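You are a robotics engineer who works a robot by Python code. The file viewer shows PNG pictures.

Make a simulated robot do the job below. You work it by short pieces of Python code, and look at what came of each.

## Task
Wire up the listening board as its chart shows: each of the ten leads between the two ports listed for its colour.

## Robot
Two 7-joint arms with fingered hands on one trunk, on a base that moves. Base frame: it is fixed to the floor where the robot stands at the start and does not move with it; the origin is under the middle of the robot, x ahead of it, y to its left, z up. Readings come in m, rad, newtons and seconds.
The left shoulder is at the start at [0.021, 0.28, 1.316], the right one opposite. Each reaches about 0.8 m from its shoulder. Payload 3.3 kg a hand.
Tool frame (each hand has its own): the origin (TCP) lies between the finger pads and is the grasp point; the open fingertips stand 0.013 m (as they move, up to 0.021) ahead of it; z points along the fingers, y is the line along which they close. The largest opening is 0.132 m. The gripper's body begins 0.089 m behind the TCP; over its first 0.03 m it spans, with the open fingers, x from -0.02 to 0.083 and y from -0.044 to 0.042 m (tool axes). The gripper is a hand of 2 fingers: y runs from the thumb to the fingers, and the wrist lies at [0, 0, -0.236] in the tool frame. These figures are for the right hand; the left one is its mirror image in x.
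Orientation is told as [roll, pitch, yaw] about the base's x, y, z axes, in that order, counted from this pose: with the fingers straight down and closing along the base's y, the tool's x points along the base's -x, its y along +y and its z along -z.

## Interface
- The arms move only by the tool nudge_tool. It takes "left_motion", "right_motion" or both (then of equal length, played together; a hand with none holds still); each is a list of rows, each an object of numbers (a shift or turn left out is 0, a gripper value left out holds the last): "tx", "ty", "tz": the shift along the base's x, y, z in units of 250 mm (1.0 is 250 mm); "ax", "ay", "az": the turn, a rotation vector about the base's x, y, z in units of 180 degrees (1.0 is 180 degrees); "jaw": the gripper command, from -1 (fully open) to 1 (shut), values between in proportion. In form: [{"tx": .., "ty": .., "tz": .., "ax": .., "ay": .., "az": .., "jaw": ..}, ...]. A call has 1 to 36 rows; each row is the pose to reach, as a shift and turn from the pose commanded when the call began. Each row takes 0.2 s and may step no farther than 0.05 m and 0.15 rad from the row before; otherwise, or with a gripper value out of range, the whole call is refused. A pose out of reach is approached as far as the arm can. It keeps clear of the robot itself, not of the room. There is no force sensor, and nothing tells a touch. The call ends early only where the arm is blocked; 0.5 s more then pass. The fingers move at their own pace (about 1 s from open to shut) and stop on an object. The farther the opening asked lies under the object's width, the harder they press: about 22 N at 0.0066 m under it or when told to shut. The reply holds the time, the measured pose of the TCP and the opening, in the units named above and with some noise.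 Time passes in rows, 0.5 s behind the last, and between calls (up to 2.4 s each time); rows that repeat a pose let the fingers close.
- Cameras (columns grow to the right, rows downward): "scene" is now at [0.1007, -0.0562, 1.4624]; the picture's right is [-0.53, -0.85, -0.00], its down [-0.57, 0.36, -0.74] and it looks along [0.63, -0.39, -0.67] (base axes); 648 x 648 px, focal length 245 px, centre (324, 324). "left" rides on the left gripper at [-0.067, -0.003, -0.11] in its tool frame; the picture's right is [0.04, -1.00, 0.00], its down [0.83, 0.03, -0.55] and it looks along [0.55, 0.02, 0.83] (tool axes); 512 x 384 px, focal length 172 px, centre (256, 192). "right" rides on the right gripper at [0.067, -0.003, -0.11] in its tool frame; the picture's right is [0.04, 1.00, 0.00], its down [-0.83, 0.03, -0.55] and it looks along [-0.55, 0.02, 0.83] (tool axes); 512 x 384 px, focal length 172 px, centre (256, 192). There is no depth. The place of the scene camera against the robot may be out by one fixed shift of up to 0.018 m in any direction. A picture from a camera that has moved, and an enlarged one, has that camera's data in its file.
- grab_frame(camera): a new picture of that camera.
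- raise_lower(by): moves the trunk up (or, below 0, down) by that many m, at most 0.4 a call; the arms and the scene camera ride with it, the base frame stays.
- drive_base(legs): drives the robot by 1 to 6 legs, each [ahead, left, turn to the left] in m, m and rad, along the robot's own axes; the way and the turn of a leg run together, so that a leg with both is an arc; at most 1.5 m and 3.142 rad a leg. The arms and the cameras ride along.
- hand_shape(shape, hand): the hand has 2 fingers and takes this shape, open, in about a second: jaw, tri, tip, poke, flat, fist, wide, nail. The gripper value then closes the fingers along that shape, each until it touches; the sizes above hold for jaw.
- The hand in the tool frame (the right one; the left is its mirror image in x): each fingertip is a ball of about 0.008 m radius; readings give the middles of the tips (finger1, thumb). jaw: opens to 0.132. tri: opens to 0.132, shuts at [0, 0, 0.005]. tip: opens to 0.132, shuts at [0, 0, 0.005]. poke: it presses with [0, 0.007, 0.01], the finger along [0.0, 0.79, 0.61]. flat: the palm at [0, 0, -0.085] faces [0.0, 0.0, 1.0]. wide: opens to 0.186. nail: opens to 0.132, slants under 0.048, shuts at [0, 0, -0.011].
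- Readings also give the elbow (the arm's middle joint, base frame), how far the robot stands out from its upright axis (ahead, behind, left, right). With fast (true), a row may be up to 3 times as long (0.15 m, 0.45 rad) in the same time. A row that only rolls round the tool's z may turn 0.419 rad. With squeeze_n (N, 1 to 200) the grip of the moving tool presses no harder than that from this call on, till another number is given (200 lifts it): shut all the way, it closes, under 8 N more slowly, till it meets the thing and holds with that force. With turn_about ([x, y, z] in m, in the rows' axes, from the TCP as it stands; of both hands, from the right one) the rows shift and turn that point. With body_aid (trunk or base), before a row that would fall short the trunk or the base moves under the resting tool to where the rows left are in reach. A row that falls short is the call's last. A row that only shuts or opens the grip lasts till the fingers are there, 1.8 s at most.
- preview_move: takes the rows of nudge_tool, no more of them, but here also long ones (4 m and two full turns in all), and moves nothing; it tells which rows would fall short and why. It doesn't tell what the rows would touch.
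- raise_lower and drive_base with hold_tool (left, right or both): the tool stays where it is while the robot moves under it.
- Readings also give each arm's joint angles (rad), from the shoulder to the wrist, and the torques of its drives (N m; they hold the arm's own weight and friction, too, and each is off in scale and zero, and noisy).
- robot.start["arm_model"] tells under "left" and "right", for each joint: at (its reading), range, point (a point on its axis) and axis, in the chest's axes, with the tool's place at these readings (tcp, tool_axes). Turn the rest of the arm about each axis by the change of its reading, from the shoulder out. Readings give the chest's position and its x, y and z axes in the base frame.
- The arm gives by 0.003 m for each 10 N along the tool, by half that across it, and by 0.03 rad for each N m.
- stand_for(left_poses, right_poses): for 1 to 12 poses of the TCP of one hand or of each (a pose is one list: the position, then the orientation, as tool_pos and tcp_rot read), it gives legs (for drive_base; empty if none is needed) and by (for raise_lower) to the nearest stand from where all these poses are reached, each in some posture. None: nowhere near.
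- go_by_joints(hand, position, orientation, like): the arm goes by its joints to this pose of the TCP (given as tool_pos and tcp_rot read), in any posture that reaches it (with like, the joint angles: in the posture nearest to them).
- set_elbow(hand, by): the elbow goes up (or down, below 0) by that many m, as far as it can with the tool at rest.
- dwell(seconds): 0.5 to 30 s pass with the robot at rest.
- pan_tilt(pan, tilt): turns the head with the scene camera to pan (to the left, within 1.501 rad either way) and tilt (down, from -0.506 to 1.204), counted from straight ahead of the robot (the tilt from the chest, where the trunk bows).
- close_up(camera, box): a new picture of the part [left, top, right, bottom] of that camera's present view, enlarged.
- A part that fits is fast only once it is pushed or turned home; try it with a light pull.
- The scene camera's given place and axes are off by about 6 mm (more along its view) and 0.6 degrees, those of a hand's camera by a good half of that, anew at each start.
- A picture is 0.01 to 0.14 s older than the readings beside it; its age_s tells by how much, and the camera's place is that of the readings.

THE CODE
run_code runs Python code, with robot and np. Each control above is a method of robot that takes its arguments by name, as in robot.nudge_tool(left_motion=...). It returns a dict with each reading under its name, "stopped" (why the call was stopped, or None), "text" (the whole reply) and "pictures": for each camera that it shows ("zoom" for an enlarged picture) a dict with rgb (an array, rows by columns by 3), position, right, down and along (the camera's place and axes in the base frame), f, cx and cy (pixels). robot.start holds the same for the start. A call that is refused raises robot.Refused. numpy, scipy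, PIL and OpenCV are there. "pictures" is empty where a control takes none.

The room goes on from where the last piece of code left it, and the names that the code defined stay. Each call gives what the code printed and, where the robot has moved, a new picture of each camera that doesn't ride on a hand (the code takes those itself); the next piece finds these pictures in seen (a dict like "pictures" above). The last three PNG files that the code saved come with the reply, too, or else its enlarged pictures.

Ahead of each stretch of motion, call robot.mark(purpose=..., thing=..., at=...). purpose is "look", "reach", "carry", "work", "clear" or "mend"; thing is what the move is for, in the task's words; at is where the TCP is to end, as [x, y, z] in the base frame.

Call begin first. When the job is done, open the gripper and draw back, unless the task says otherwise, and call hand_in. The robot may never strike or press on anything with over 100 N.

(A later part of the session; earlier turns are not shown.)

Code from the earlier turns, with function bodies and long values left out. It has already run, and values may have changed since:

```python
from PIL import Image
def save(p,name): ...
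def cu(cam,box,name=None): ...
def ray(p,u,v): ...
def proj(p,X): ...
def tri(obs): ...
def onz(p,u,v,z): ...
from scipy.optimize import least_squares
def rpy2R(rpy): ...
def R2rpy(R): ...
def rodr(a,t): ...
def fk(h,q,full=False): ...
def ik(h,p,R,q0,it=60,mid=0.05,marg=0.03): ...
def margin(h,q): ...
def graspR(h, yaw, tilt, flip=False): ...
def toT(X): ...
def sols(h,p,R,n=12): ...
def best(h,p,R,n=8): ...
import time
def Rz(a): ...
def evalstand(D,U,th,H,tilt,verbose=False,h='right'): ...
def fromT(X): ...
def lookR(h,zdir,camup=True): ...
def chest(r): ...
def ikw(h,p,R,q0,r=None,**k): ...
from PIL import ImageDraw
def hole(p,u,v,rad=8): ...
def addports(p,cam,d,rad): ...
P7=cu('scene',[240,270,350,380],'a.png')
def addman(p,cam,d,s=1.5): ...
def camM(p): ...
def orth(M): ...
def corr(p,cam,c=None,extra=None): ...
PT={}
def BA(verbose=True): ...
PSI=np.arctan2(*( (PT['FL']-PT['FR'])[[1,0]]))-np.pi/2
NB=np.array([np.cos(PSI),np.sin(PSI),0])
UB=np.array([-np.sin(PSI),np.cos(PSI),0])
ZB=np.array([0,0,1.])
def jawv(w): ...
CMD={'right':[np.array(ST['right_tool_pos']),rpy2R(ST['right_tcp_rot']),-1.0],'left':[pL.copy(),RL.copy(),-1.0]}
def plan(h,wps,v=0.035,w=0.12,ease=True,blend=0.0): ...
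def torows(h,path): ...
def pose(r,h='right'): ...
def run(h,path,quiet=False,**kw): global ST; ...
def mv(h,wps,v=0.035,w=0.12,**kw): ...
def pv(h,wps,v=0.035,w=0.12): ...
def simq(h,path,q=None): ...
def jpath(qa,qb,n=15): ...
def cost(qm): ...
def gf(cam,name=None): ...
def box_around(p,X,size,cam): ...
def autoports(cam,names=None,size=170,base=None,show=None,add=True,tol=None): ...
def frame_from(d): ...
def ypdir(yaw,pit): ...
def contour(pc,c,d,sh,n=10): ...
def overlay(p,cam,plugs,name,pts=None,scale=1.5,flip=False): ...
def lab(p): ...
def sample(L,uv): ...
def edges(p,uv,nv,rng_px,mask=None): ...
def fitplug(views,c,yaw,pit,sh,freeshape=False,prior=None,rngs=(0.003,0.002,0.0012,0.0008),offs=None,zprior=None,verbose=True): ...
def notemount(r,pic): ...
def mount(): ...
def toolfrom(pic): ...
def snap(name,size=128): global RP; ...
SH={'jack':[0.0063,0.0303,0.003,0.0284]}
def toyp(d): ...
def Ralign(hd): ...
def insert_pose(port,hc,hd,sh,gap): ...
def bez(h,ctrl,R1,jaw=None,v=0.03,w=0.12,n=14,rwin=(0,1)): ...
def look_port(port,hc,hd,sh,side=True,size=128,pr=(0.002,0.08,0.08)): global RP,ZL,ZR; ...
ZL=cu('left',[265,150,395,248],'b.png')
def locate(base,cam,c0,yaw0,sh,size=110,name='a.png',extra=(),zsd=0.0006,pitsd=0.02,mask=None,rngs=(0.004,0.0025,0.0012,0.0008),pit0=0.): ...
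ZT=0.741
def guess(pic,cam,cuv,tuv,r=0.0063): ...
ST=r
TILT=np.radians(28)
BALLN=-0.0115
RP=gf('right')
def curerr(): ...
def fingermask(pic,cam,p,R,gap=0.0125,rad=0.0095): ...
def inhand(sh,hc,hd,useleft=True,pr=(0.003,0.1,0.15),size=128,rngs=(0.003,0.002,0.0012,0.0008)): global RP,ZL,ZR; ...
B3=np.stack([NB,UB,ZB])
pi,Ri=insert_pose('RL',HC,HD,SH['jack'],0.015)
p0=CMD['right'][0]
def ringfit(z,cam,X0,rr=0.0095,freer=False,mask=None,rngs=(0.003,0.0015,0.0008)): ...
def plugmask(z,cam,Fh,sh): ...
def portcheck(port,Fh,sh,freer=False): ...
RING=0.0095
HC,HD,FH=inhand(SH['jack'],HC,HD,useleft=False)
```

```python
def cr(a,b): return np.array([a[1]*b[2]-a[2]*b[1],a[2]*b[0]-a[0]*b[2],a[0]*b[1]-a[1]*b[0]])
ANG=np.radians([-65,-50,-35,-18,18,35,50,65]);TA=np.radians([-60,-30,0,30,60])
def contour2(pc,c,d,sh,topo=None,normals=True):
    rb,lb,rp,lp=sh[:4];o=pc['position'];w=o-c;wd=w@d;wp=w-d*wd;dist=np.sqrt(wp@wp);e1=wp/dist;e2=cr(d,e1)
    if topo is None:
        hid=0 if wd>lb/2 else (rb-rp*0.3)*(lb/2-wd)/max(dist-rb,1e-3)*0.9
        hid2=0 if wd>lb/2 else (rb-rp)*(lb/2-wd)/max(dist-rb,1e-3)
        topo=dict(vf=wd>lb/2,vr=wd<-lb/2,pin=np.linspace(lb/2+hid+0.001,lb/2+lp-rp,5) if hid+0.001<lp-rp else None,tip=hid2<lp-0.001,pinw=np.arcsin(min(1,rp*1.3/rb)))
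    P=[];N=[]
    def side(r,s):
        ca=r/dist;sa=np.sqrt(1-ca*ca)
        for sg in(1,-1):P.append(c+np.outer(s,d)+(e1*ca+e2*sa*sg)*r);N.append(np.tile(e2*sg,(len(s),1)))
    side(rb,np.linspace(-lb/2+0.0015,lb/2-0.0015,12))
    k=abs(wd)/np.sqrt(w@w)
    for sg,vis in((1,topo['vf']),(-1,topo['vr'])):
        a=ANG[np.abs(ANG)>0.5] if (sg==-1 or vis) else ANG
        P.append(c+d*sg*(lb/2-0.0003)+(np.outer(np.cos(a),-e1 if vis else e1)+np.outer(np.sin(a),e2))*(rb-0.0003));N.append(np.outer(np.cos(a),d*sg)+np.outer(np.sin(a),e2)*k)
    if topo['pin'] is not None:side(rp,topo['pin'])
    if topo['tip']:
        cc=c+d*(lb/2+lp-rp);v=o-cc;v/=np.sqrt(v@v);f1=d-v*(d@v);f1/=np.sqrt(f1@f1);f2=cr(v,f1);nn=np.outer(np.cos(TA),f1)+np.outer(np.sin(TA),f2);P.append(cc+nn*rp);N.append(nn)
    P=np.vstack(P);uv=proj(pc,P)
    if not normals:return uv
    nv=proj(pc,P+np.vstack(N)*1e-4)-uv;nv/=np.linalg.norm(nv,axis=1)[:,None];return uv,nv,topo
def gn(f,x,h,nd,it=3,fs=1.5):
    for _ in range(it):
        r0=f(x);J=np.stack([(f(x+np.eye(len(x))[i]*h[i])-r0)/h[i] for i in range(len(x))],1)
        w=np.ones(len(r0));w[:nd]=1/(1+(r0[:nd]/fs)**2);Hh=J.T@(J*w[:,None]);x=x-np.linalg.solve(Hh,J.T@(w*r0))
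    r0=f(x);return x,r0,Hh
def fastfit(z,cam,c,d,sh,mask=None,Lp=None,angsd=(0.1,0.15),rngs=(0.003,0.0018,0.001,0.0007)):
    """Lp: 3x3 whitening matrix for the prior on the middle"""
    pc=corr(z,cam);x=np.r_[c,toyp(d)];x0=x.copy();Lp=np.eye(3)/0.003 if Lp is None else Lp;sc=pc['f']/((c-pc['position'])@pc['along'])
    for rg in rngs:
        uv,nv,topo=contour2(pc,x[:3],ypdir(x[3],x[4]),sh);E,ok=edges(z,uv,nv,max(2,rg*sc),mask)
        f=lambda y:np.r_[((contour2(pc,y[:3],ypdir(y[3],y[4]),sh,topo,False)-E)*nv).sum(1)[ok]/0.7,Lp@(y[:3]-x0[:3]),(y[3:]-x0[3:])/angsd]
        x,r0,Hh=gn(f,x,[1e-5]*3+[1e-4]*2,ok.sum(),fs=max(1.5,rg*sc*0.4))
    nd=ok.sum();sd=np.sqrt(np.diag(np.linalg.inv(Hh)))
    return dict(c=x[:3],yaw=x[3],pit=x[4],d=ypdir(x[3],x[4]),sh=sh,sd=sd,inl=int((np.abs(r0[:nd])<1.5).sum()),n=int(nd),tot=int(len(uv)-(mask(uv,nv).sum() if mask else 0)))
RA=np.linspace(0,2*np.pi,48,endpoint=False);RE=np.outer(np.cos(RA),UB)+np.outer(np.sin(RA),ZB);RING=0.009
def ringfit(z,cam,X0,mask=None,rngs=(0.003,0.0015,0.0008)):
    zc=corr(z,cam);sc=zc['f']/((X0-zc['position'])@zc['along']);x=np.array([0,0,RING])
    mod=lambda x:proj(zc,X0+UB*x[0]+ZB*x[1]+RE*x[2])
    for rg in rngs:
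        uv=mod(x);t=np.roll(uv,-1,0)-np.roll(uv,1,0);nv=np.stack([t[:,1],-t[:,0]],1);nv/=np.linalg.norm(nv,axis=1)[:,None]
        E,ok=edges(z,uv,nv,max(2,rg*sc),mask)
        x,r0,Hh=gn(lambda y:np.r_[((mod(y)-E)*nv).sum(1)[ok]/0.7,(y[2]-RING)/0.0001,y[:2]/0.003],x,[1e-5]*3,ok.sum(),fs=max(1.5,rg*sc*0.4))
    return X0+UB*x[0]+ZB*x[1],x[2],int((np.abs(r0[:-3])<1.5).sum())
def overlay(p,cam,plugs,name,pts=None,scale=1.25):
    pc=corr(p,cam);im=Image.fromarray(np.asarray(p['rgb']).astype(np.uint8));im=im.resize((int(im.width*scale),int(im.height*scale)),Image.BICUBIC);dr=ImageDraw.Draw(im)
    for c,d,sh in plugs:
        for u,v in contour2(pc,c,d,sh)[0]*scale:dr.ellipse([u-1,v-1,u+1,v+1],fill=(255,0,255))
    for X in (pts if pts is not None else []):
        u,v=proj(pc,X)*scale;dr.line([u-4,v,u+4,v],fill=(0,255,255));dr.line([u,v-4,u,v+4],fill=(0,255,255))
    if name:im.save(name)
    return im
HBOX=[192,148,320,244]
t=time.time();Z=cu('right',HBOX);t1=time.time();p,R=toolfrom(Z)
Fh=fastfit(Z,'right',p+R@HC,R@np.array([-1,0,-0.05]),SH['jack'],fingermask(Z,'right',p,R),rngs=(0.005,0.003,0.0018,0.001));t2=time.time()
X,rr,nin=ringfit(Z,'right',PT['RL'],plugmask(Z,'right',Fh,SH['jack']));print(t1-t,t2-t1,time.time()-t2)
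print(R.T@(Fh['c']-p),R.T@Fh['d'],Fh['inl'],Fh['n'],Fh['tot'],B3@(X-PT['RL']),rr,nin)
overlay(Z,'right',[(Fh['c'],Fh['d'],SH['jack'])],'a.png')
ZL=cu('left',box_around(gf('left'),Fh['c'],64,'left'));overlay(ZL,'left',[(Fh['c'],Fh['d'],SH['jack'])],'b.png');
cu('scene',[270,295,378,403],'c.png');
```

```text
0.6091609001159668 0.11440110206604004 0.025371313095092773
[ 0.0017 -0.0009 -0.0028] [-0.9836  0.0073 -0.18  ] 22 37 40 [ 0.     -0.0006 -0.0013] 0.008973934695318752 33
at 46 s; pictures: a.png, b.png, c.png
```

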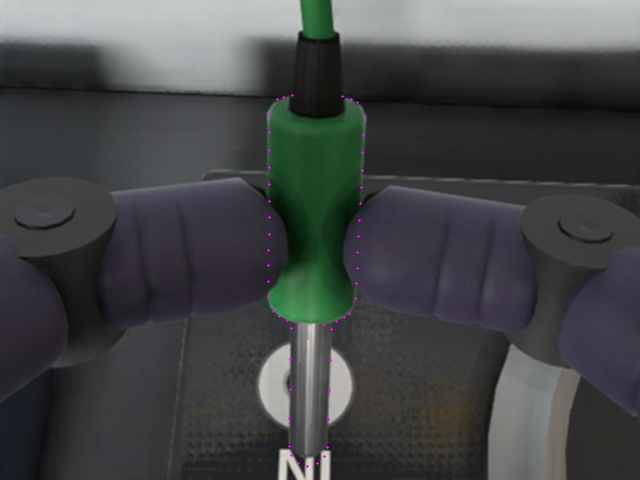

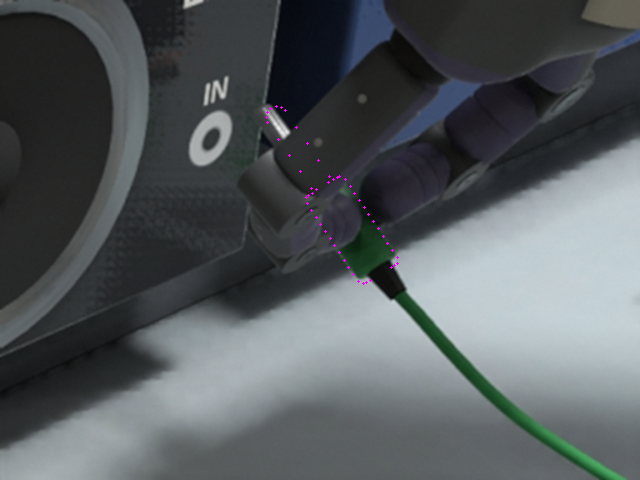

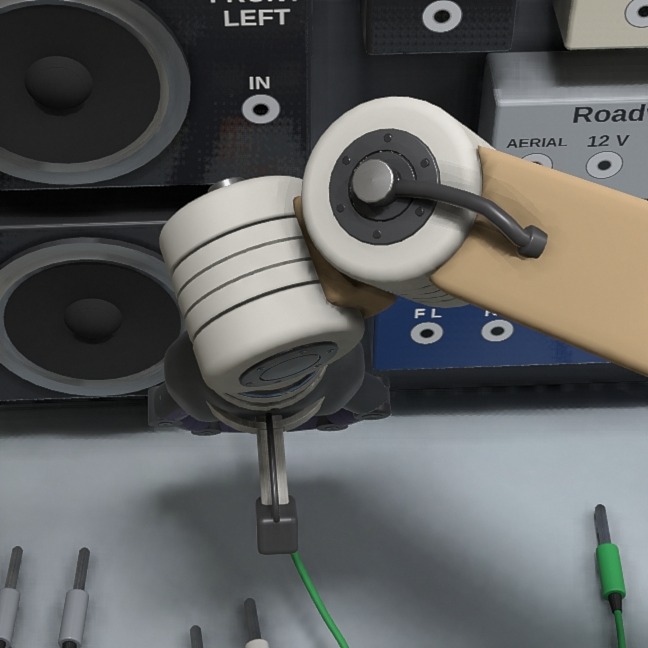

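```python
TILT=np.radians(30)
Rg=graspR('right',PSI,TILT);gc=fromT((0.345,0.16,ZT+0.0095));tcp=gc-Rg[:,2]*BALLN
robot.mark(purpose='mend',thing='green lead, first plug: level it on the table',at=tcp.tolist())
p0=CMD['right'][0]
wps=bez('right',[p0-NB*0.015-ZB*0.01,tcp+ZB*0.05,tcp+ZB*0.022],Rg)+[(tcp+ZB*0.001,Rg,None,0.007)]
r=mv('right',wps,v=0.022,squeeze_n=4)
z1=snap('a.png')
r=run('right',[(CMD['right'][0],Rg,jawv(0.021))]);print(r['right_fingertips'])
Z=cu('right',HBOX);p,R=toolfrom(Z);c0=p+R@[0,0,BALLN];c0[2]=ZT+0.0063
Fh=fastfit(Z,'right',c0,NB,SH['jack'],fingermask(Z,'right',p,R,gap=0.018),Lp=np.diag([1/0.005,1/0.005,1/0.001]),angsd=(0.1,0.03),rngs=(0.005,0.003,0.0018,0.001))
print(R.T@(Fh['c']-p),R.T@Fh['d'],Fh['inl'],Fh['n'],Fh['tot'],toT(Fh['c']),Fh['yaw']-PSI)
overlay(Z,'right',[(Fh['c'],Fh['d'],SH['jack'])],'b.png');
```

```text
t 48.0 n 9 T [0.3504 0.1595 0.7417] err mm [-0.5 -0.3  0.2] rot [0.002 0.001 0.003] gap 0.0 q [ 0.63  0.43 -1.12  0.98 -0.33 -0.85  0.2 ]
t 49.6 n 1 T [0.3504 0.1595 0.7419] err mm [-0.5 -0.3  0.4] rot [0.002 0.001 0.003] gap 0.021 q [ 0.63  0.43 -1.11  0.98 -0.33 -0.85  0.2 ]
[[0.0001, 0.0197, -0.01], [0.0003, -0.0194, -0.0117]]
[ 0.0036 -0.0033 -0.0073] [-0.7985 -0.3553  0.4859] 3 4 31 [0.3439 0.1561 0.7472] -0.35891071648843775
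at 50 s; pictures: scene, a.png, b.png
```

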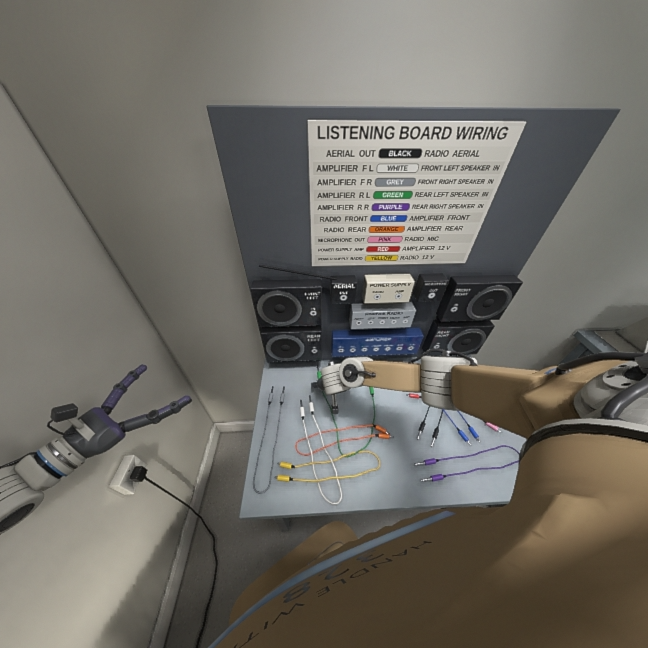

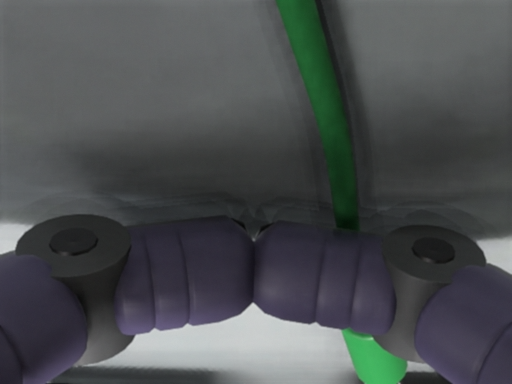

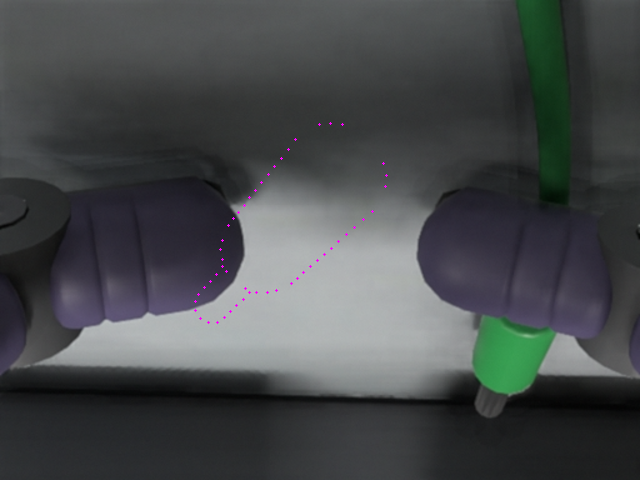

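```python
c0,y0=guess(Z,'right',(515/1.25,345/1.25),(490/1.25,408/1.25));print(toT(c0),y0-PSI)
robot.mark(purpose='mend',thing='green lead, first plug: pick it up again',at=c0.tolist())
p0=CMD['right'][0];p1=c0-Rg[:,2]*0.055
r=mv('right',bez('right',[p0+ZB*0.04-NB*0.01,p1],Rg),v=0.02)
r=robot.hand_shape(shape='jaw',hand='right');ST=r;CMD['right'][2]=-1.0
def ontable(c0,yaw0,sh,cam='right',size=128,name='a.png',zsd=0.0006,pitsd=0.02,mask=None,rngs=(0.005,0.003,0.0015,0.0008),pit0=0.,psd=0.008):
    global RP
    base=gf(cam)
    if cam=='right':RP=base;notemount(ST,RP)
    z=cu(cam,box_around(corr(base,cam),c0,size,cam))
    Fq=fastfit(z,cam,c0,ypdir(yaw0,pit0),sh,mask(z) if mask else None,Lp=np.diag([1/psd,1/psd,1/zsd]),angsd=(0.25,pitsd),rngs=rngs)
    print('plug T',toT(Fq['c']),'yaw-board %.3f pit %.3f'%(Fq['yaw']-PSI,Fq['pit']),'inl',Fq['inl'],Fq['n'],Fq['tot'])
    if name:overlay(z,cam,[(Fq['c'],Fq['d'],sh)],name)
    Fq['z']=z;return Fq
FG=ontable(c0,y0,SH['jack']);save(RP,'b.png')
```

```text
[0.3954 0.1973 0.7473] 0.1137148689459127
t 51.0 n 5 T [0.3679 0.1975 0.7933] err mm [ 0.   0.1 -1.6] rot [0.002 0.004 0.003] gap 0.0212 q [ 0.71  0.39 -0.99  1.03 -0.5  -0.99  0.22]
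plug T [0.3879 0.1954 0.7486] yaw-board 0.219 pit 0.015 inl 48 51 53
at 52 s; pictures: scene, a.png, b.png
```

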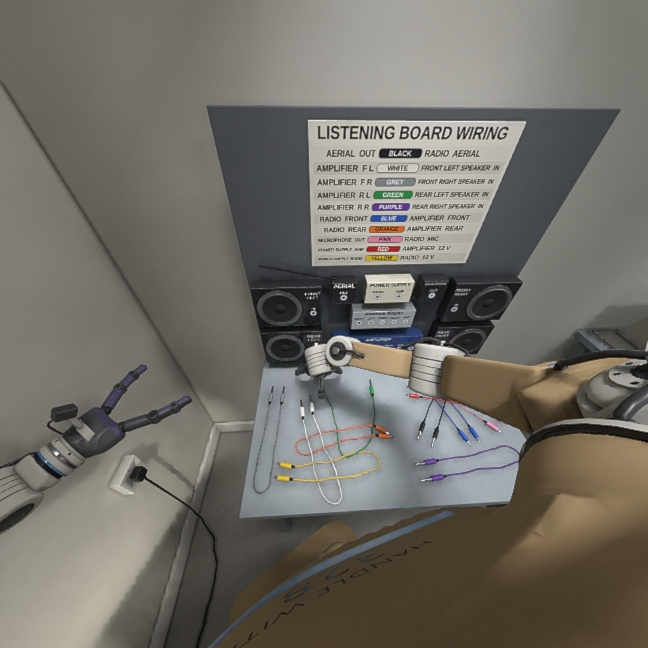

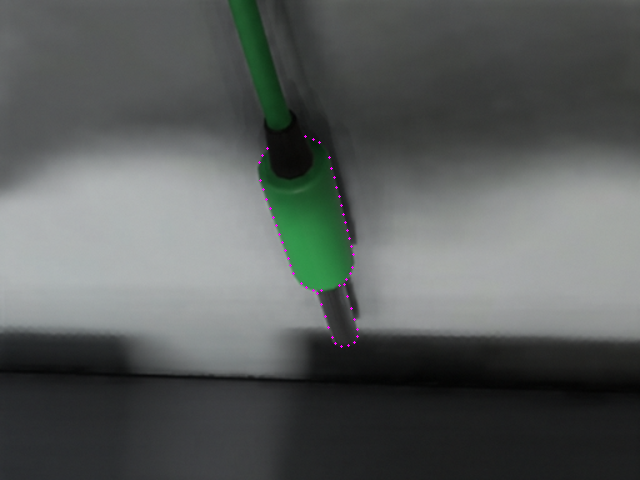

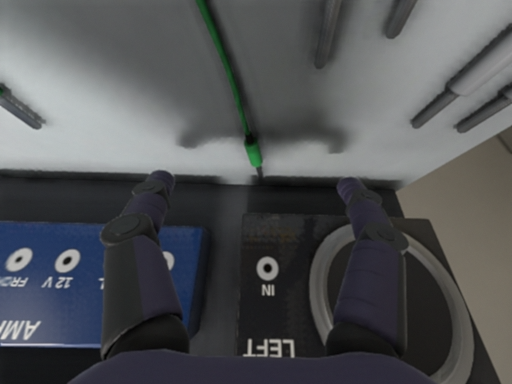

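```python
BALL=0.005;jo=jawv(0.021)
def grasp_pose(Fq,back=0.003,h=0.0035,tilt=None):
    R=graspR('right',Fq['yaw'],TILT if tilt is None else tilt);gc=Fq['c']-ypdir(Fq['yaw'],0)*back+ZB*h;return gc-R[:,2]*BALL,R
tcp,Rg=grasp_pose(FG);err=toolfrom(RP)[0]-CMD['right'][0]
r=run('right',[(CMD['right'][0],CMD['right'][1],jo)]+[(p,R,jo) for p,R,j in plan('right',[(tcp-Rg[:,2]*0.02-err,Rg,jo)],v=0.012,w=0.07)]);print(r['right_fingertips'])
FG=ontable(FG['c'],FG['yaw'],SH['jack'],zsd=0.001,rngs=(0.003,0.0015,0.0008))
tcp,Rg=grasp_pose(FG);err=toolfrom(RP)[0]-CMD['right'][0];pd=tcp-err-ZB*0.0012
path=plan('right',[(pd-Rg[:,2]*0.006,Rg,jo,0.008),(pd,Rg,jo,0.004)]);path+=[(pd,Rg,1.0)]
r=run('right',path,squeeze_n=4);print(r['right_fingertips'])
def fingermask(pic,cam,p,R,gap=0.0135,rad=0.0092):
    pc=corr(pic,cam);C=[];RR=[]
    for sg in(1,-1):
        for s in np.linspace(0,1,6):
            X=p+R@np.array([0,sg*(gap+0.012*s),0.005-0.022*s]);C.append(proj(pc,X));RR.append(rad*pc['f']/((X-pc['position'])@pc['along']))
    C=np.array(C);RR=np.array(RR)
    return lambda uv,nv:(np.linalg.norm(uv[:,None]-C[None],axis=2)<RR).any(1)
HBOX=[192,136,320,232]
def held(sh,hc,hd,name=None,rngs=(0.003,0.0018,0.001,0.0007),psd=0.002,angsd=(0.08,0.12)):
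    Z=cu('right',HBOX);p,R=toolfrom(Z)
    Fh=fastfit(Z,'right',p+R@hc,R@hd,sh,fingermask(Z,'right',p,R,gap=sh[0]+0.007),Lp=np.eye(3)/psd,angsd=angsd,rngs=rngs)
    hc,hd=R.T@(Fh['c']-p),R.T@Fh['d'];dn=np.array([hd[2],0,-hd[0]]);o=hc-np.array([0,0,BALL])
    Fh.update(hc=hc,hd=hd,p=p,R=R,z=Z,h=o@dn)
    print('held: out %.1f along %.1f y %.1f mm tilt %.1f yaw %.1f'%(o@dn*1000,o@hd*1000,o[1]*1000,np.degrees(np.arctan2(hd[2],-hd[0])),np.degrees(hd[1])),'inl',Fh['inl'],Fh['n'],Fh['tot'])
    if name:overlay(Z,'right',[(Fh['c'],Fh['d'],sh)],name)
    return Fh
def nominal(back=0.003,h=0.0035,tilt=None):
    t=TILT if tilt is None else tilt;hd=np.array([-np.cos(t),0,np.sin(t)]);dn=np.array([hd[2],0,-hd[0]]);return np.array([0,0,BALL])+hd*back+dn*h,hd
H=held(SH['jack'],*nominal(),'a.png')
p0=pd;bk=-ypdir(FG['yaw'],0)
r=run('right',[(p0+ZB*0.004,Rg,1.0),(p0+ZB*0.010+bk*0.008,Rg,1.0),(p0+ZB*0.016+bk*0.02,Rg,1.0),(p0+ZB*0.02+bk*0.03,Rg,1.0)])
H=held(SH['jack'],H['hc'],H['hd'],'b.png')
for k in range(3):
    r=robot.dwell(seconds=1.5);ST=r;print(r['clock'],r['right_finger_gap']);H=held(SH['jack'],H['hc'],H['hd'],'c.png')
    if H['h']>0.0055:break
```

```text
t 55.6 n 6 T [0.3731 0.192  0.773 ] err mm [ 1.4 -0.3  1. ] rot [-0.002  0.006  0.   ] gap 0.0209 q [ 0.71  0.44 -1.1   0.99 -0.44 -0.77  0.06]
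[[0.0003, 0.0176, 0.0049], [0.0002, -0.0198, 0.0046]]
plug T [0.3871 0.1943 0.748 ] yaw-board 0.216 pit 0.013 inl 51 52 53
t 57.6 n 6 T [0.3818 0.192  0.7556] err mm [-0.5 -1.6  2.3] rot [-0.002  0.001 -0.001] gap 0.009 q [ 0.74  0.36 -1.12  0.8  -0.38 -0.66 -0.  ]
[[0.0005, 0.0127, 0.0047], [-0.0001, -0.0136, 0.0053]]
held: out 3.5 along 1.2 y 0.3 mm tilt 29.6 yaw 0.5 inl 32 34 34
t 58.8 n 4 T [0.3523 0.1886 0.7729] err mm [ 0.5  1.  -0.4] rot [0.001 0.    0.002] gap 0.006 q [ 0.68  0.49 -1.12  1.12 -0.44 -0.82  0.12]
held: out 4.9 along 2.8 y 0.7 mm tilt 28.3 yaw 0.8 inl 35 36 36
60.3 0.006
held: out 5.1 along 3.0 y 0.7 mm tilt 28.3 yaw 0.8 inl 35 36 36
61.8 0.006
held: out 5.1 along 3.0 y 0.7 mm tilt 28.2 yaw 0.8 inl 36 36 36
63.3 0.006
held: out 5.1 along 3.0 y 0.7 mm tilt 28.2 yaw 0.8 inl 36 36 36
at 63 s; pictures: scene, a.png, b.png, c.png
```

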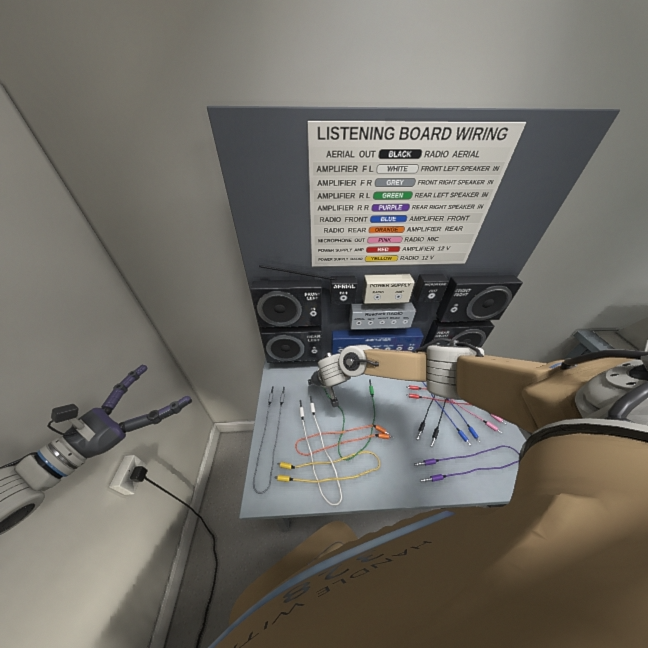

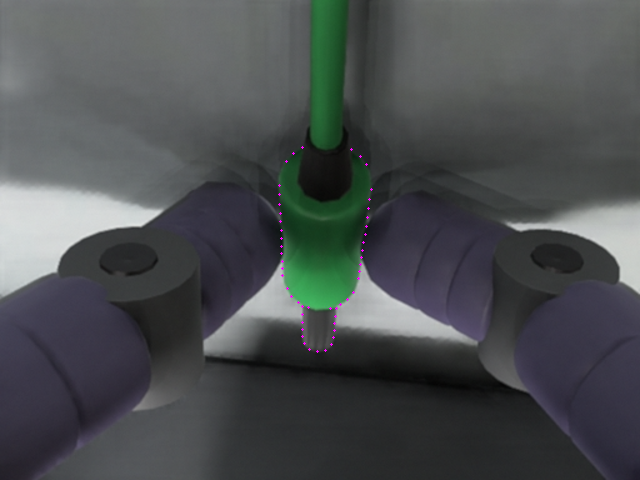

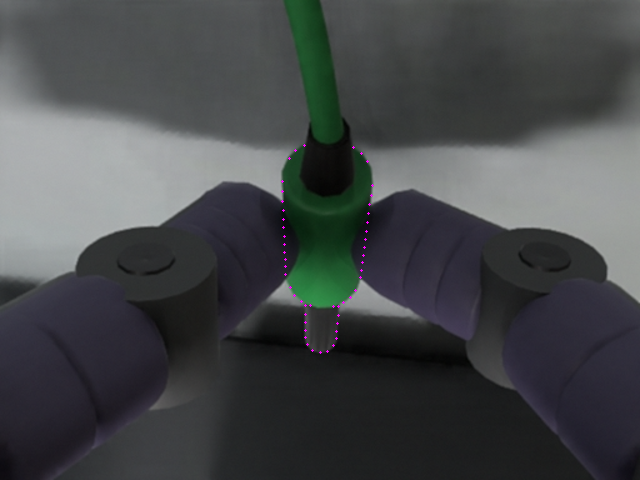

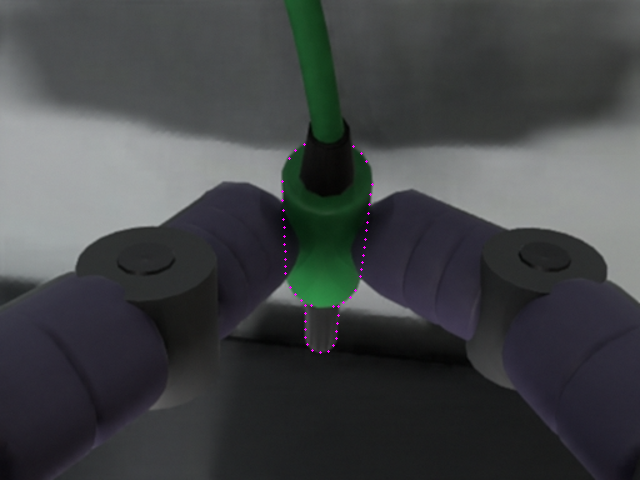

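```python
def Ralign(hd,roll=0.):
    y=np.array([0,1.,0]);y=y-hd*(y@hd);y/=np.linalg.norm(y)
    Mh=np.stack([hd,y,np.cross(hd,y)],1);Mw=rodr(NB,roll)@np.stack([NB,UB,ZB],1);return Mw@Mh.T
def insert_pose(X,hc,hd,sh,gap,roll=0.):
    R=Ralign(hd,roll);c=X-NB*(gap+sh[3]+sh[1]/2);return c-R@hc,R
def atport(port,H,sh,name='a.png',**k):
    H=held(sh,H['hc'],H['hd'],**k);Z=H['z'];m1=plugmask(Z,'right',H,sh);m2=fingermask(Z,'right',H['p'],H['R'],gap=sh[0]+0.006)
    X,rr,nin=ringfit(Z,'right',PT[port],lambda uv,nv:m1(uv,nv)|m2(uv,nv));tip=H['c']+H['d']*(sh[1]/2+sh[3]);H['X']=X;H['e']=B3@(tip-X);H['nin']=nin
    print('ring inl %d'%nin,'seen-map',np.round(B3@(X-PT[port])*1000,1)[1:],'| dir',np.round(B3@H['d'],3),'tip-port mm',np.round(H['e']*1000,1))
    if name:overlay(Z,'right',[(H['c'],H['d'],sh)],name,pts=[X+RING*e for e in RE[::6]])
    return H
def side(X,name='b.png',size=64,plug=None):
    Lp=gf('left');Zl=cu('left',box_around(corr(Lp,'left'),X,size,'left'));overlay(Zl,'left',[(plug['c'],plug['d'],plug['sh'])] if plug else [],name);return Zl
pi,Ri=insert_pose(PT['RL'],H['hc'],H['hd'],SH['jack'],0.012)
robot.mark(purpose='carry',thing='green lead to REAR LEFT speaker IN',at=(pi+NB*0.04).tolist())
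p0=CMD['right'][0]
r=mv('right',bez('right',[p0+ZB*0.04,pi-NB*0.015,pi],Ri),v=0.018,w=0.1)
H=atport('RL',H,SH['jack'])
side(PT['RL']-NB*0.04)
H=atport('RL',H,SH['jack'],'c.png')
```

```text
t 65.0 n 6 T [0.3596 0.2088 0.8539] err mm [ 0.1 -1.2 -0.5] rot [ 0.002  0.005 -0.001] gap 0.0 q [ 0.72  0.38 -0.77  1.21 -0.84 -1.2   0.37]
held: out 5.0 along 3.0 y 1.4 mm tilt 27.7 yaw -1.3 inl 4 6 36
ring inl 41 seen-map [-1.2 -0.7] | dir [ 0.999 -0.04   0.006] tip-port mm [-11.5  -1.5  -0.4]
held: out 0.9 along 4.7 y 1.8 mm tilt 34.0 yaw -0.8 inl 6 9 36
ring inl 41 seen-map [-1.  -0.8] | dir [ 0.994 -0.03  -0.104] tip-port mm [-10.3  -0.5  -1.6]
at 65 s; pictures: scene, a.png, b.png, c.png
```

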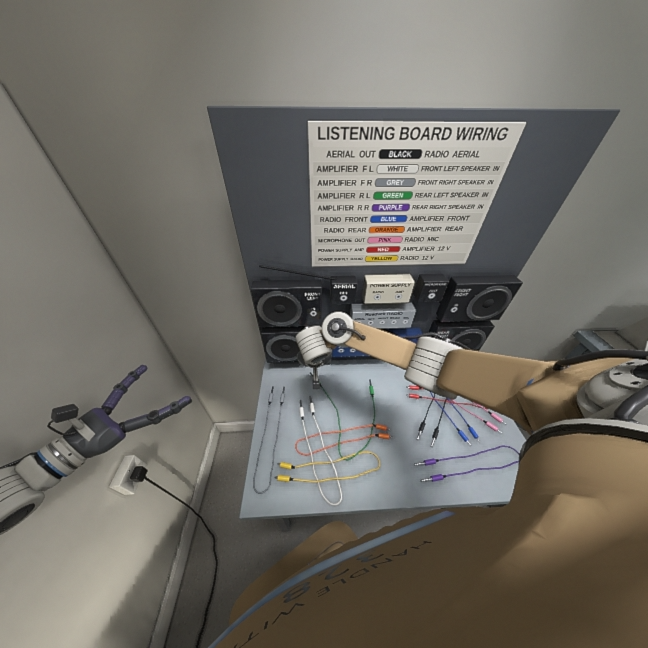

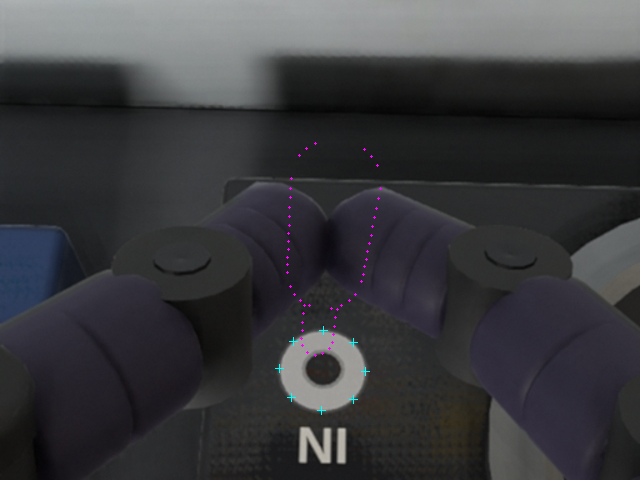

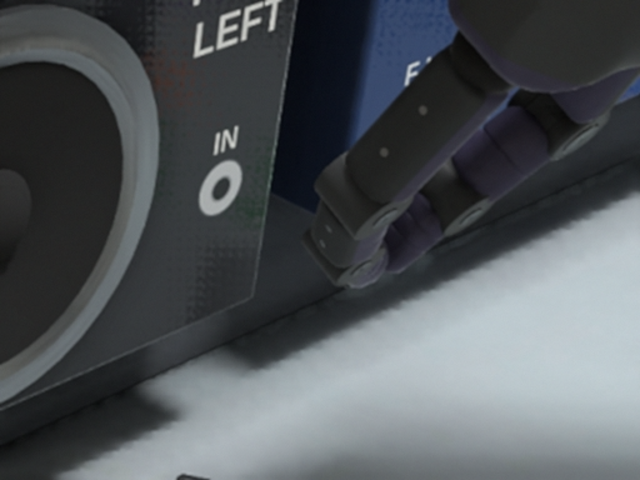

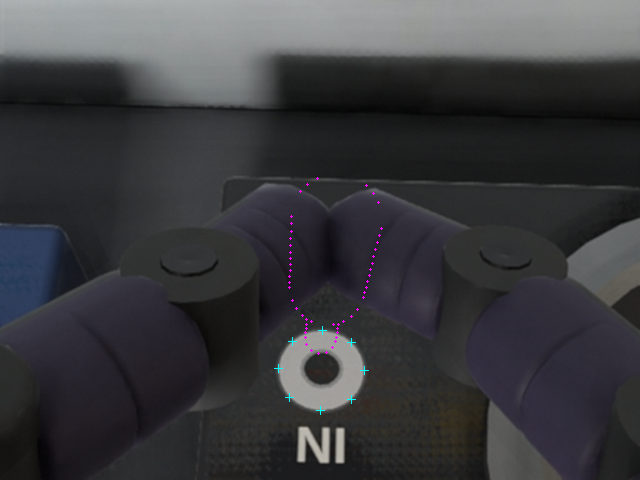

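```python
RP=gf('right','a.png')
Sx=cu('scene',[270,350,420,510],'c.png')
```

```text
at 65 s; pictures: a.png, c.png
```

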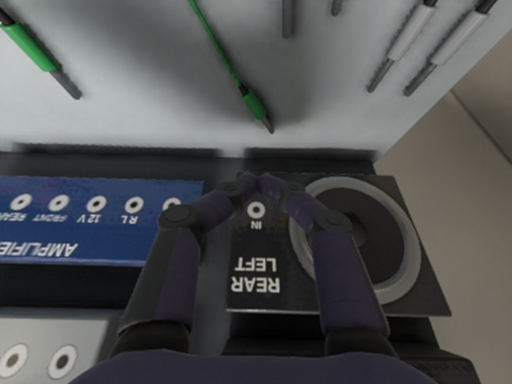

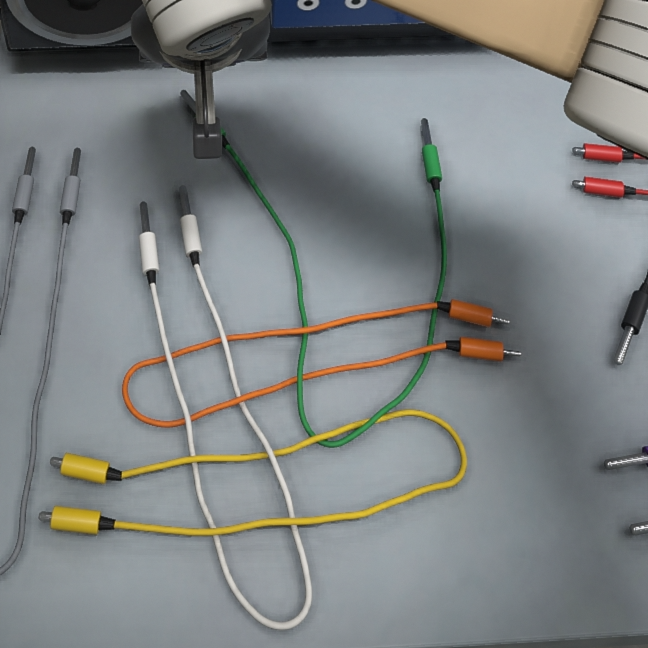

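```python
BALL=-0.0115;TILT=np.radians(21);jo=jawv(0.022);HBOX=[192,148,320,244]
def fingermask(pic,cam,p,R,gap=0.0135,rad=0.0095):
    pc=corr(pic,cam);C=[];RR=[]
    for sg in(1,-1):
        for s in np.linspace(0,1,7):
            X=p+R@np.array([0,sg*(gap+0.026*s),BALL-0.004*s]);C.append(proj(pc,X));RR.append(rad*pc['f']/((X-pc['position'])@pc['along']))
    C=np.array(C);RR=np.array(RR)
    return lambda uv,nv:(np.linalg.norm(uv[:,None]-C[None],axis=2)<RR).any(1)
c0,y0=guess(RP,'right',(255,105),(272,133))
FG=ontable(c0,y0,SH['jack'])
robot.mark(purpose='mend',thing='green lead, first plug: pick it up again',at=FG['c'].tolist())
r=robot.hand_shape(shape='nail',hand='right');ST=r;CMD['right'][2]=-1.0
tcp,Rg=grasp_pose(FG,h=0.002);err=toolfrom(RP)[0]-CMD['right'][0]
print(pv('right',[(tcp-Rg[:,2]*0.022,Rg,jo),(tcp-ZB*0.002,Rg,jo)]))
print([ (np.round(q,2),round(e,4)) for q,e in simq('right',plan('right',[(tcp-Rg[:,2]*0.022,Rg,jo),(tcp-ZB*0.002,Rg,jo)]))][-1])
```

```text
plug T [0.3684 0.2044 0.7475] yaw-board 0.575 pit 0.014 inl 50 52 53
every row is in reach
right fingertips at the last pose, as now bent (base frame): [[0.725, -0.215, 0.731], [0.75, -0.357, 0.732]]
(array([ 0.84,  0.14, -0.64,  0.18, -0.44, -0.44, -0.88]), np.float64(0.0002))
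at 66 s; pictures: scene, a.png
```

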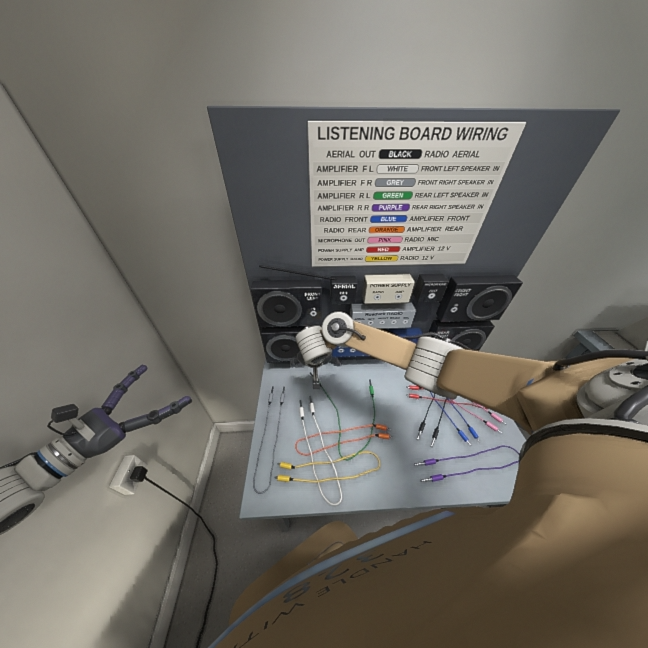

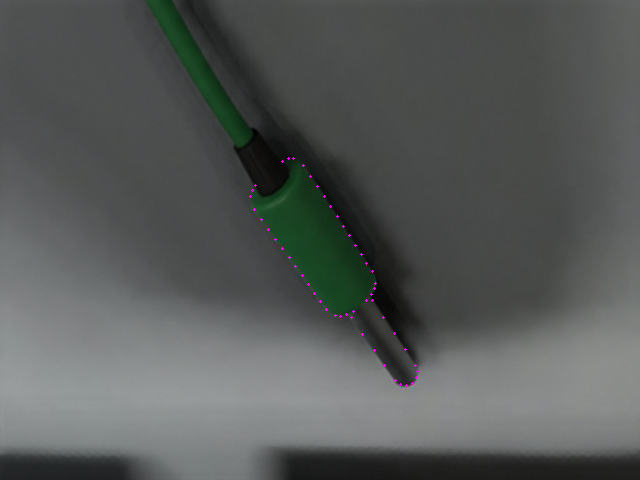

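```python
def trunk(by,**k):
    global ST
    before={h:pose(ST,h)[0] for h in CMD}
    r=robot.raise_lower(by=by,**k);ST=r
    if r['stopped']:print('STOPPED',r['stopped'])
    for h in CMD:
        if k.get('hold_tool') not in (h,'both'):CMD[h][0]=CMD[h][0]+ZB*by
    print('trunk',r['chest position'],'err',np.round((pose(r)[0]-CMD['right'][0])*1000,1),'t',r['clock']);return r
r=trunk(-0.04)
err=pose(r)[0]-CMD['right'][0]
r=run('right',[(CMD['right'][0],CMD['right'][1],jo)]+[(p,R,jo) for p,R,j in plan('right',[(tcp-Rg[:,2]*0.024-err,Rg,jo)],v=0.012,w=0.1)]);print(r['right_fingertips'])
FG=ontable(FG['c'],FG['yaw'],SH['jack'],zsd=0.001,rngs=(0.003,0.0015,0.0008))
```

```text
trunk [0.1818, -0.0451, 1.2768] err [-0.   0.4  1.3] t 67.6
t 71.7 n 9 T [0.3633 0.2003 0.7599] err mm [ 1.  -0.2 -0. ] rot [ 0.004  0.    -0.001] gap 0.0223 q [ 0.74  0.44 -0.8   0.95 -0.8  -0.7  -0.3 ]
[[-0.0003, 0.0189, -0.0112], [0.0006, -0.0186, -0.0117]]
plug T [0.3687 0.2044 0.7461] yaw-board 0.566 pit 0.008 inl 47 53 53
at 72 s; pictures: scene, a.png
```

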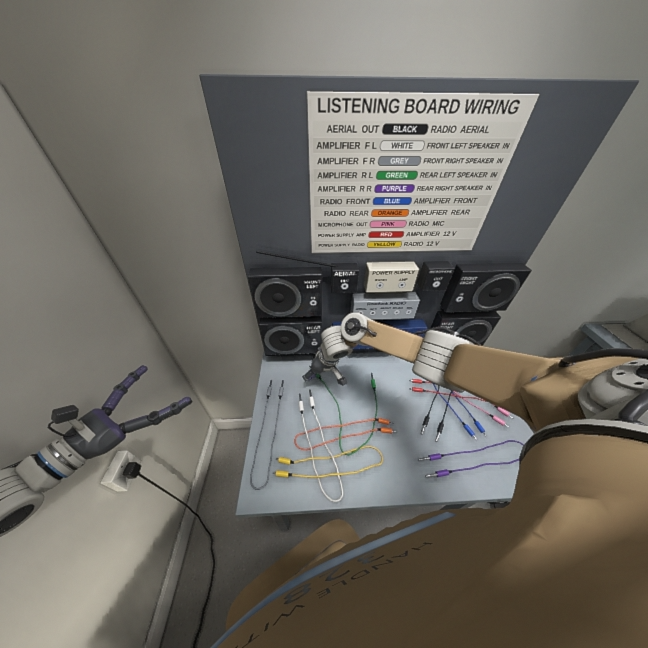

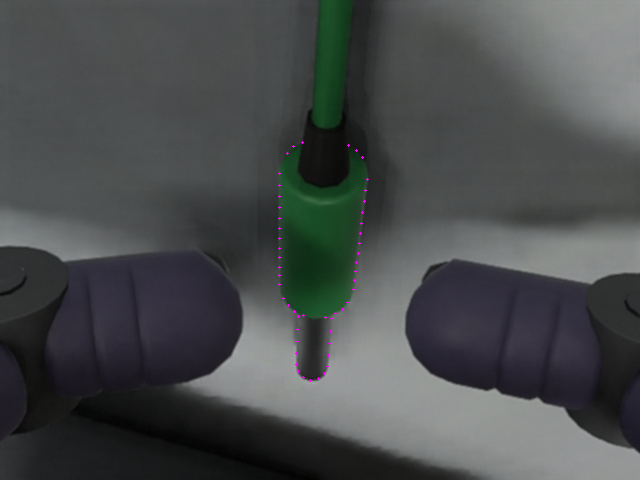

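```python
tcp,Rg=grasp_pose(FG,h=0.0015);err=toolfrom(RP)[0]-CMD['right'][0];pd=tcp-err-ZB*0.002
path=plan('right',[(pd-Rg[:,2]*0.007,Rg,jo,0.009),(pd,Rg,jo,0.004)]);path+=[(pd,Rg,1.0)]
r=run('right',path,squeeze_n=4);print(r['right_fingertips'])
H=held(SH['jack'],*nominal(h=0.0015),'a.png')
p0=pd;bk=-NB
r=run('right',[(p0+ZB*0.004,Rg,1.0),(p0+ZB*0.010+bk*0.003,Rg,1.0),(p0+ZB*0.016+bk*0.007,Rg,1.0),(p0+ZB*0.022+bk*0.010,Rg,1.0)])
H=held(SH['jack'],H['hc'],H['hd'],'b.png')
if H['h']<0.003:
    pi,Ri=insert_pose(PT['RL'],H['hc'],H['hd'],SH['jack'],0.015)
    robot.mark(purpose='carry',thing='green lead to REAR LEFT speaker IN',at=(pi+NB*0.043).tolist())
    r=mv('right',[(pi-ZB*0.04,Ri)],v=0.012,w=0.1)
    H=held(SH['jack'],H['hc'],H['hd'],'c.png');time.sleep(1.5);H=held(SH['jack'],H['hc'],H['hd'],'c.png')
```

```text
t 73.7 n 6 T [0.3701 0.2056 0.7382] err mm [2.3 0.9 2.4] rot [-0.001 -0.006  0.002] gap 0.0118 q [ 0.77  0.37 -0.84  0.78 -0.69 -0.62 -0.4 ]
[[0.0004, 0.0136, -0.0109], [0.0004, -0.0147, -0.0116]]
held: out 2.3 along 2.1 y 0.4 mm tilt 21.0 yaw 0.1 inl 33 34 34
t 75.2 n 4 T [0.3585 0.2034 0.7582] err mm [-0.1 -0.6  0.4] rot [-0.001 -0.005  0.002] gap 0.0097 q [ 0.73  0.44 -0.81  0.97 -0.78 -0.72 -0.29]
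held: out 2.6 along 2.5 y -0.2 mm tilt 19.3 yaw 1.1 inl 34 35 35
t 77.1 n 7 T [0.3633 0.2104 0.7975] err mm [ 0.5 -0.5  0.8] rot [-0.004 -0.001  0.002] gap 0.0097 q [ 0.76  0.28 -0.59  0.95 -0.85 -1.15  0.17]
held: out 1.6 along 1.4 y -0.2 mm tilt 17.7 yaw 1.7 inl 28 31 36
held: out 1.5 along 1.3 y -0.2 mm tilt 17.9 yaw 1.7 inl 27 31 36
at 77 s; pictures: scene, a.png, b.png, c.png
```

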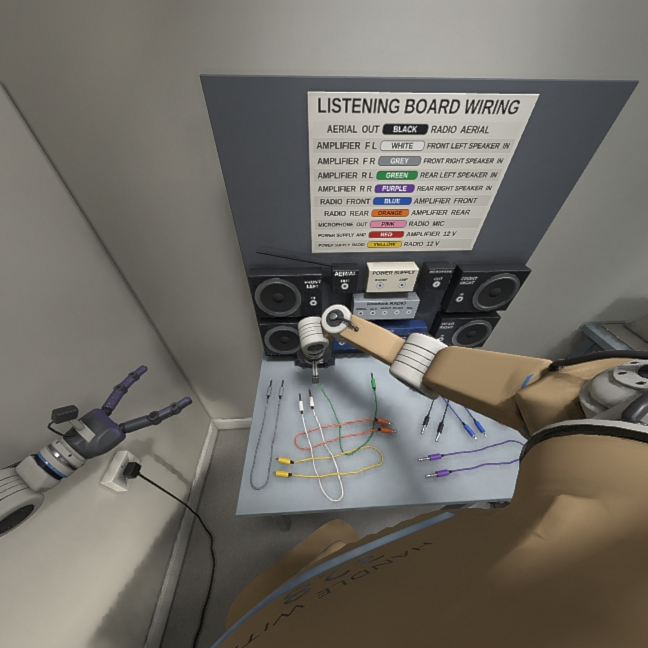

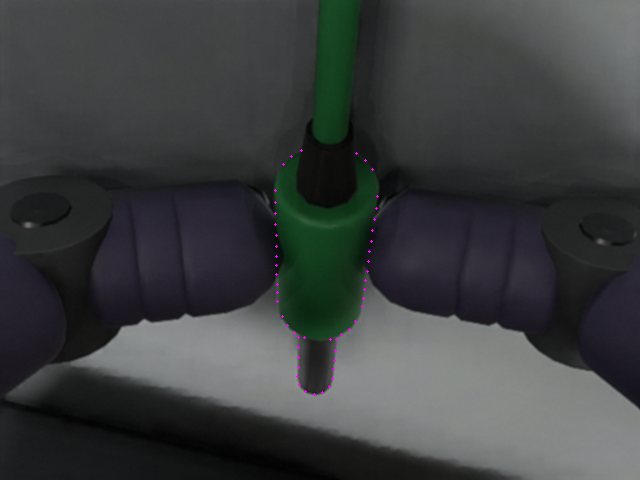

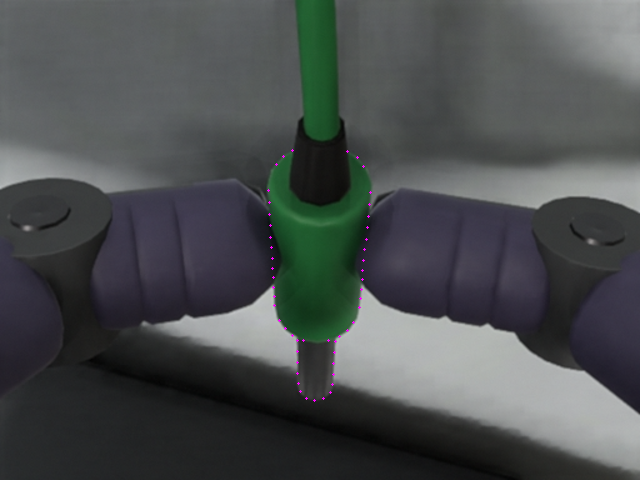

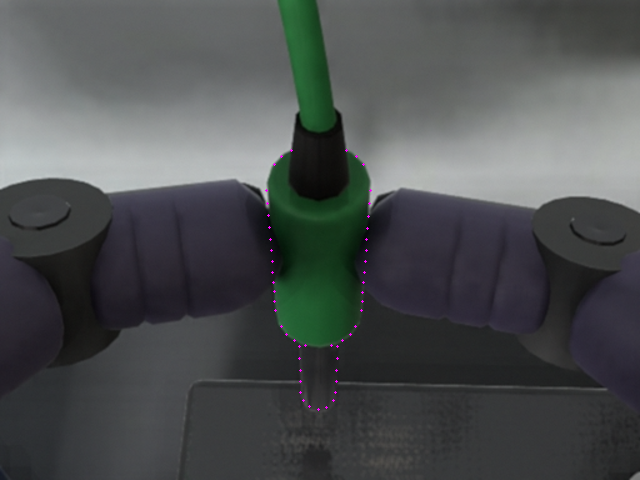

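```python
RP=gf('right');za=cu('right',[270,180,460,322]);zb=cu('left',[235,105,345,187])
def circ(pic,cam,cen,rad,name,ns):
    pc=corr(pic,cam);im=Image.fromarray(np.asarray(pic['rgb']).astype(np.uint8));im=im.resize((im.width*3//2,im.height*3//2));dr=ImageDraw.Draw(im)
    for n,col in ns:
        for u,v in proj(pc,cen-NB*n+RE*rad)*1.5:dr.ellipse([u-1,v-1,u+1,v+1],fill=col)
    im.save(name)
pc=corr(P7,'scene')
def onface(pc,u,v,n=0.):
    o,d=ray(pc,u,v);return o+d*((PT['RL']-NB*n-o)@NB)/(d@NB)
a,b,c_,d_=[onface(pc,*uv) for uv in((154,462),(379,458),(266,380),(266,535))];print(toT(a),toT(b),toT(c_),toT(d_))
cen=(a+b)/2;cen[2]=(c_[2]+d_[2])/2;rad=np.linalg.norm(a-b)/2;print(toT(cen),rad)
circ(za,'right',cen,rad,'a.png',[(0,(255,0,0)),(0.008,(0,255,0))]);circ(zb,'left',cen,rad,'b.png',[(0,(255,0,0)),(0.008,(0,255,0))])
```

```text
[0.421  0.3672 0.8669] [0.4202 0.2426 0.8637] [0.4205 0.2991 0.9278] [0.4206 0.3121 0.8001]
[0.4206 0.3049 0.864 ] 0.062329838242868495
at 77 s; pictures: a.png, b.png
```

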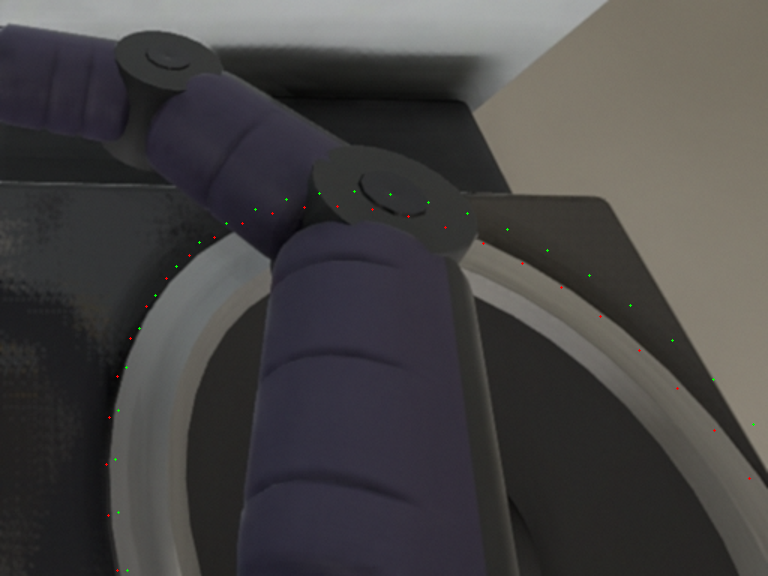

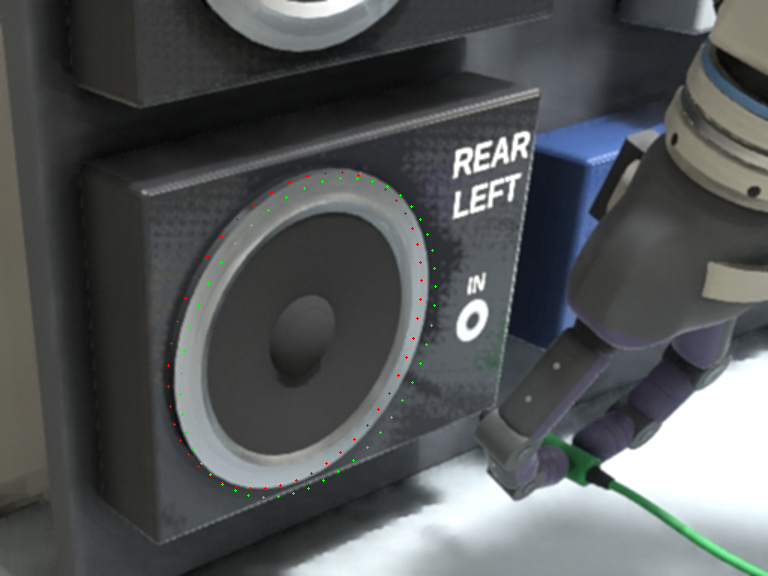

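```python
p,R=toolfrom(RP);zc=corr(zb,'left')
for uv in ((592,210),(625,143),(568,290),(665,122),(688,70),(722,20)):
    o,d=ray(zc,uv[0]/1.5,uv[1]/1.5);o=R.T@(o-p);d=R.T@d
    # distance of this sight line from the tool's axis
    t=-(o[0]*d[0]+o[1]*d[1])/(d[0]**2+d[1]**2);print(uv,'nearest',o+d*t,'on y=0',o+d*(-o[1]/d[1]))
zl=cu('left',[280,20,460,155],'a.png');zs=cu('scene',[280,290,388,398],'b.png')
c,Rc=chest(ST);pp,RR,P,Ax=fk('right',np.array(ST['right_joint angles']),True)
print([toT(c+Rc@x) for x in P[3:]],B3@Rc@Ax[5],B3@Rc@Ax[4])
```

```text
(592, 210) nearest [-0.0315  0.0185 -0.1125] on y=0 [-0.0424  0.     -0.1004]
(625, 143) nearest [-0.0317  0.0187 -0.1386] on y=0 [-0.0427  0.     -0.1277]
(568, 290) nearest [-0.027   0.0154 -0.08  ] on y=0 [-0.0358  0.     -0.0686]
(665, 122) nearest [-0.0248  0.0139 -0.1494] on y=0 [-0.0326  0.     -0.1418]
(688, 70) nearest [-0.0258  0.0146 -0.1668] on y=0 [-0.0341  0.     -0.1595]
(722, 20) nearest [-0.0241  0.0135 -0.1835] on y=0 [-0.0317  0.     -0.1774]
[array([0.1302, 0.0225, 1.0851]), array([0.2809, 0.1501, 1.053 ]), array([0.2819, 0.2137, 1.0218]), array([0.3003, 0.2133, 0.97  ])] [0.9314 0.154  0.3297] [ 0.3638 -0.4126 -0.8351]
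at 77 s; pictures: a.png, b.png
```

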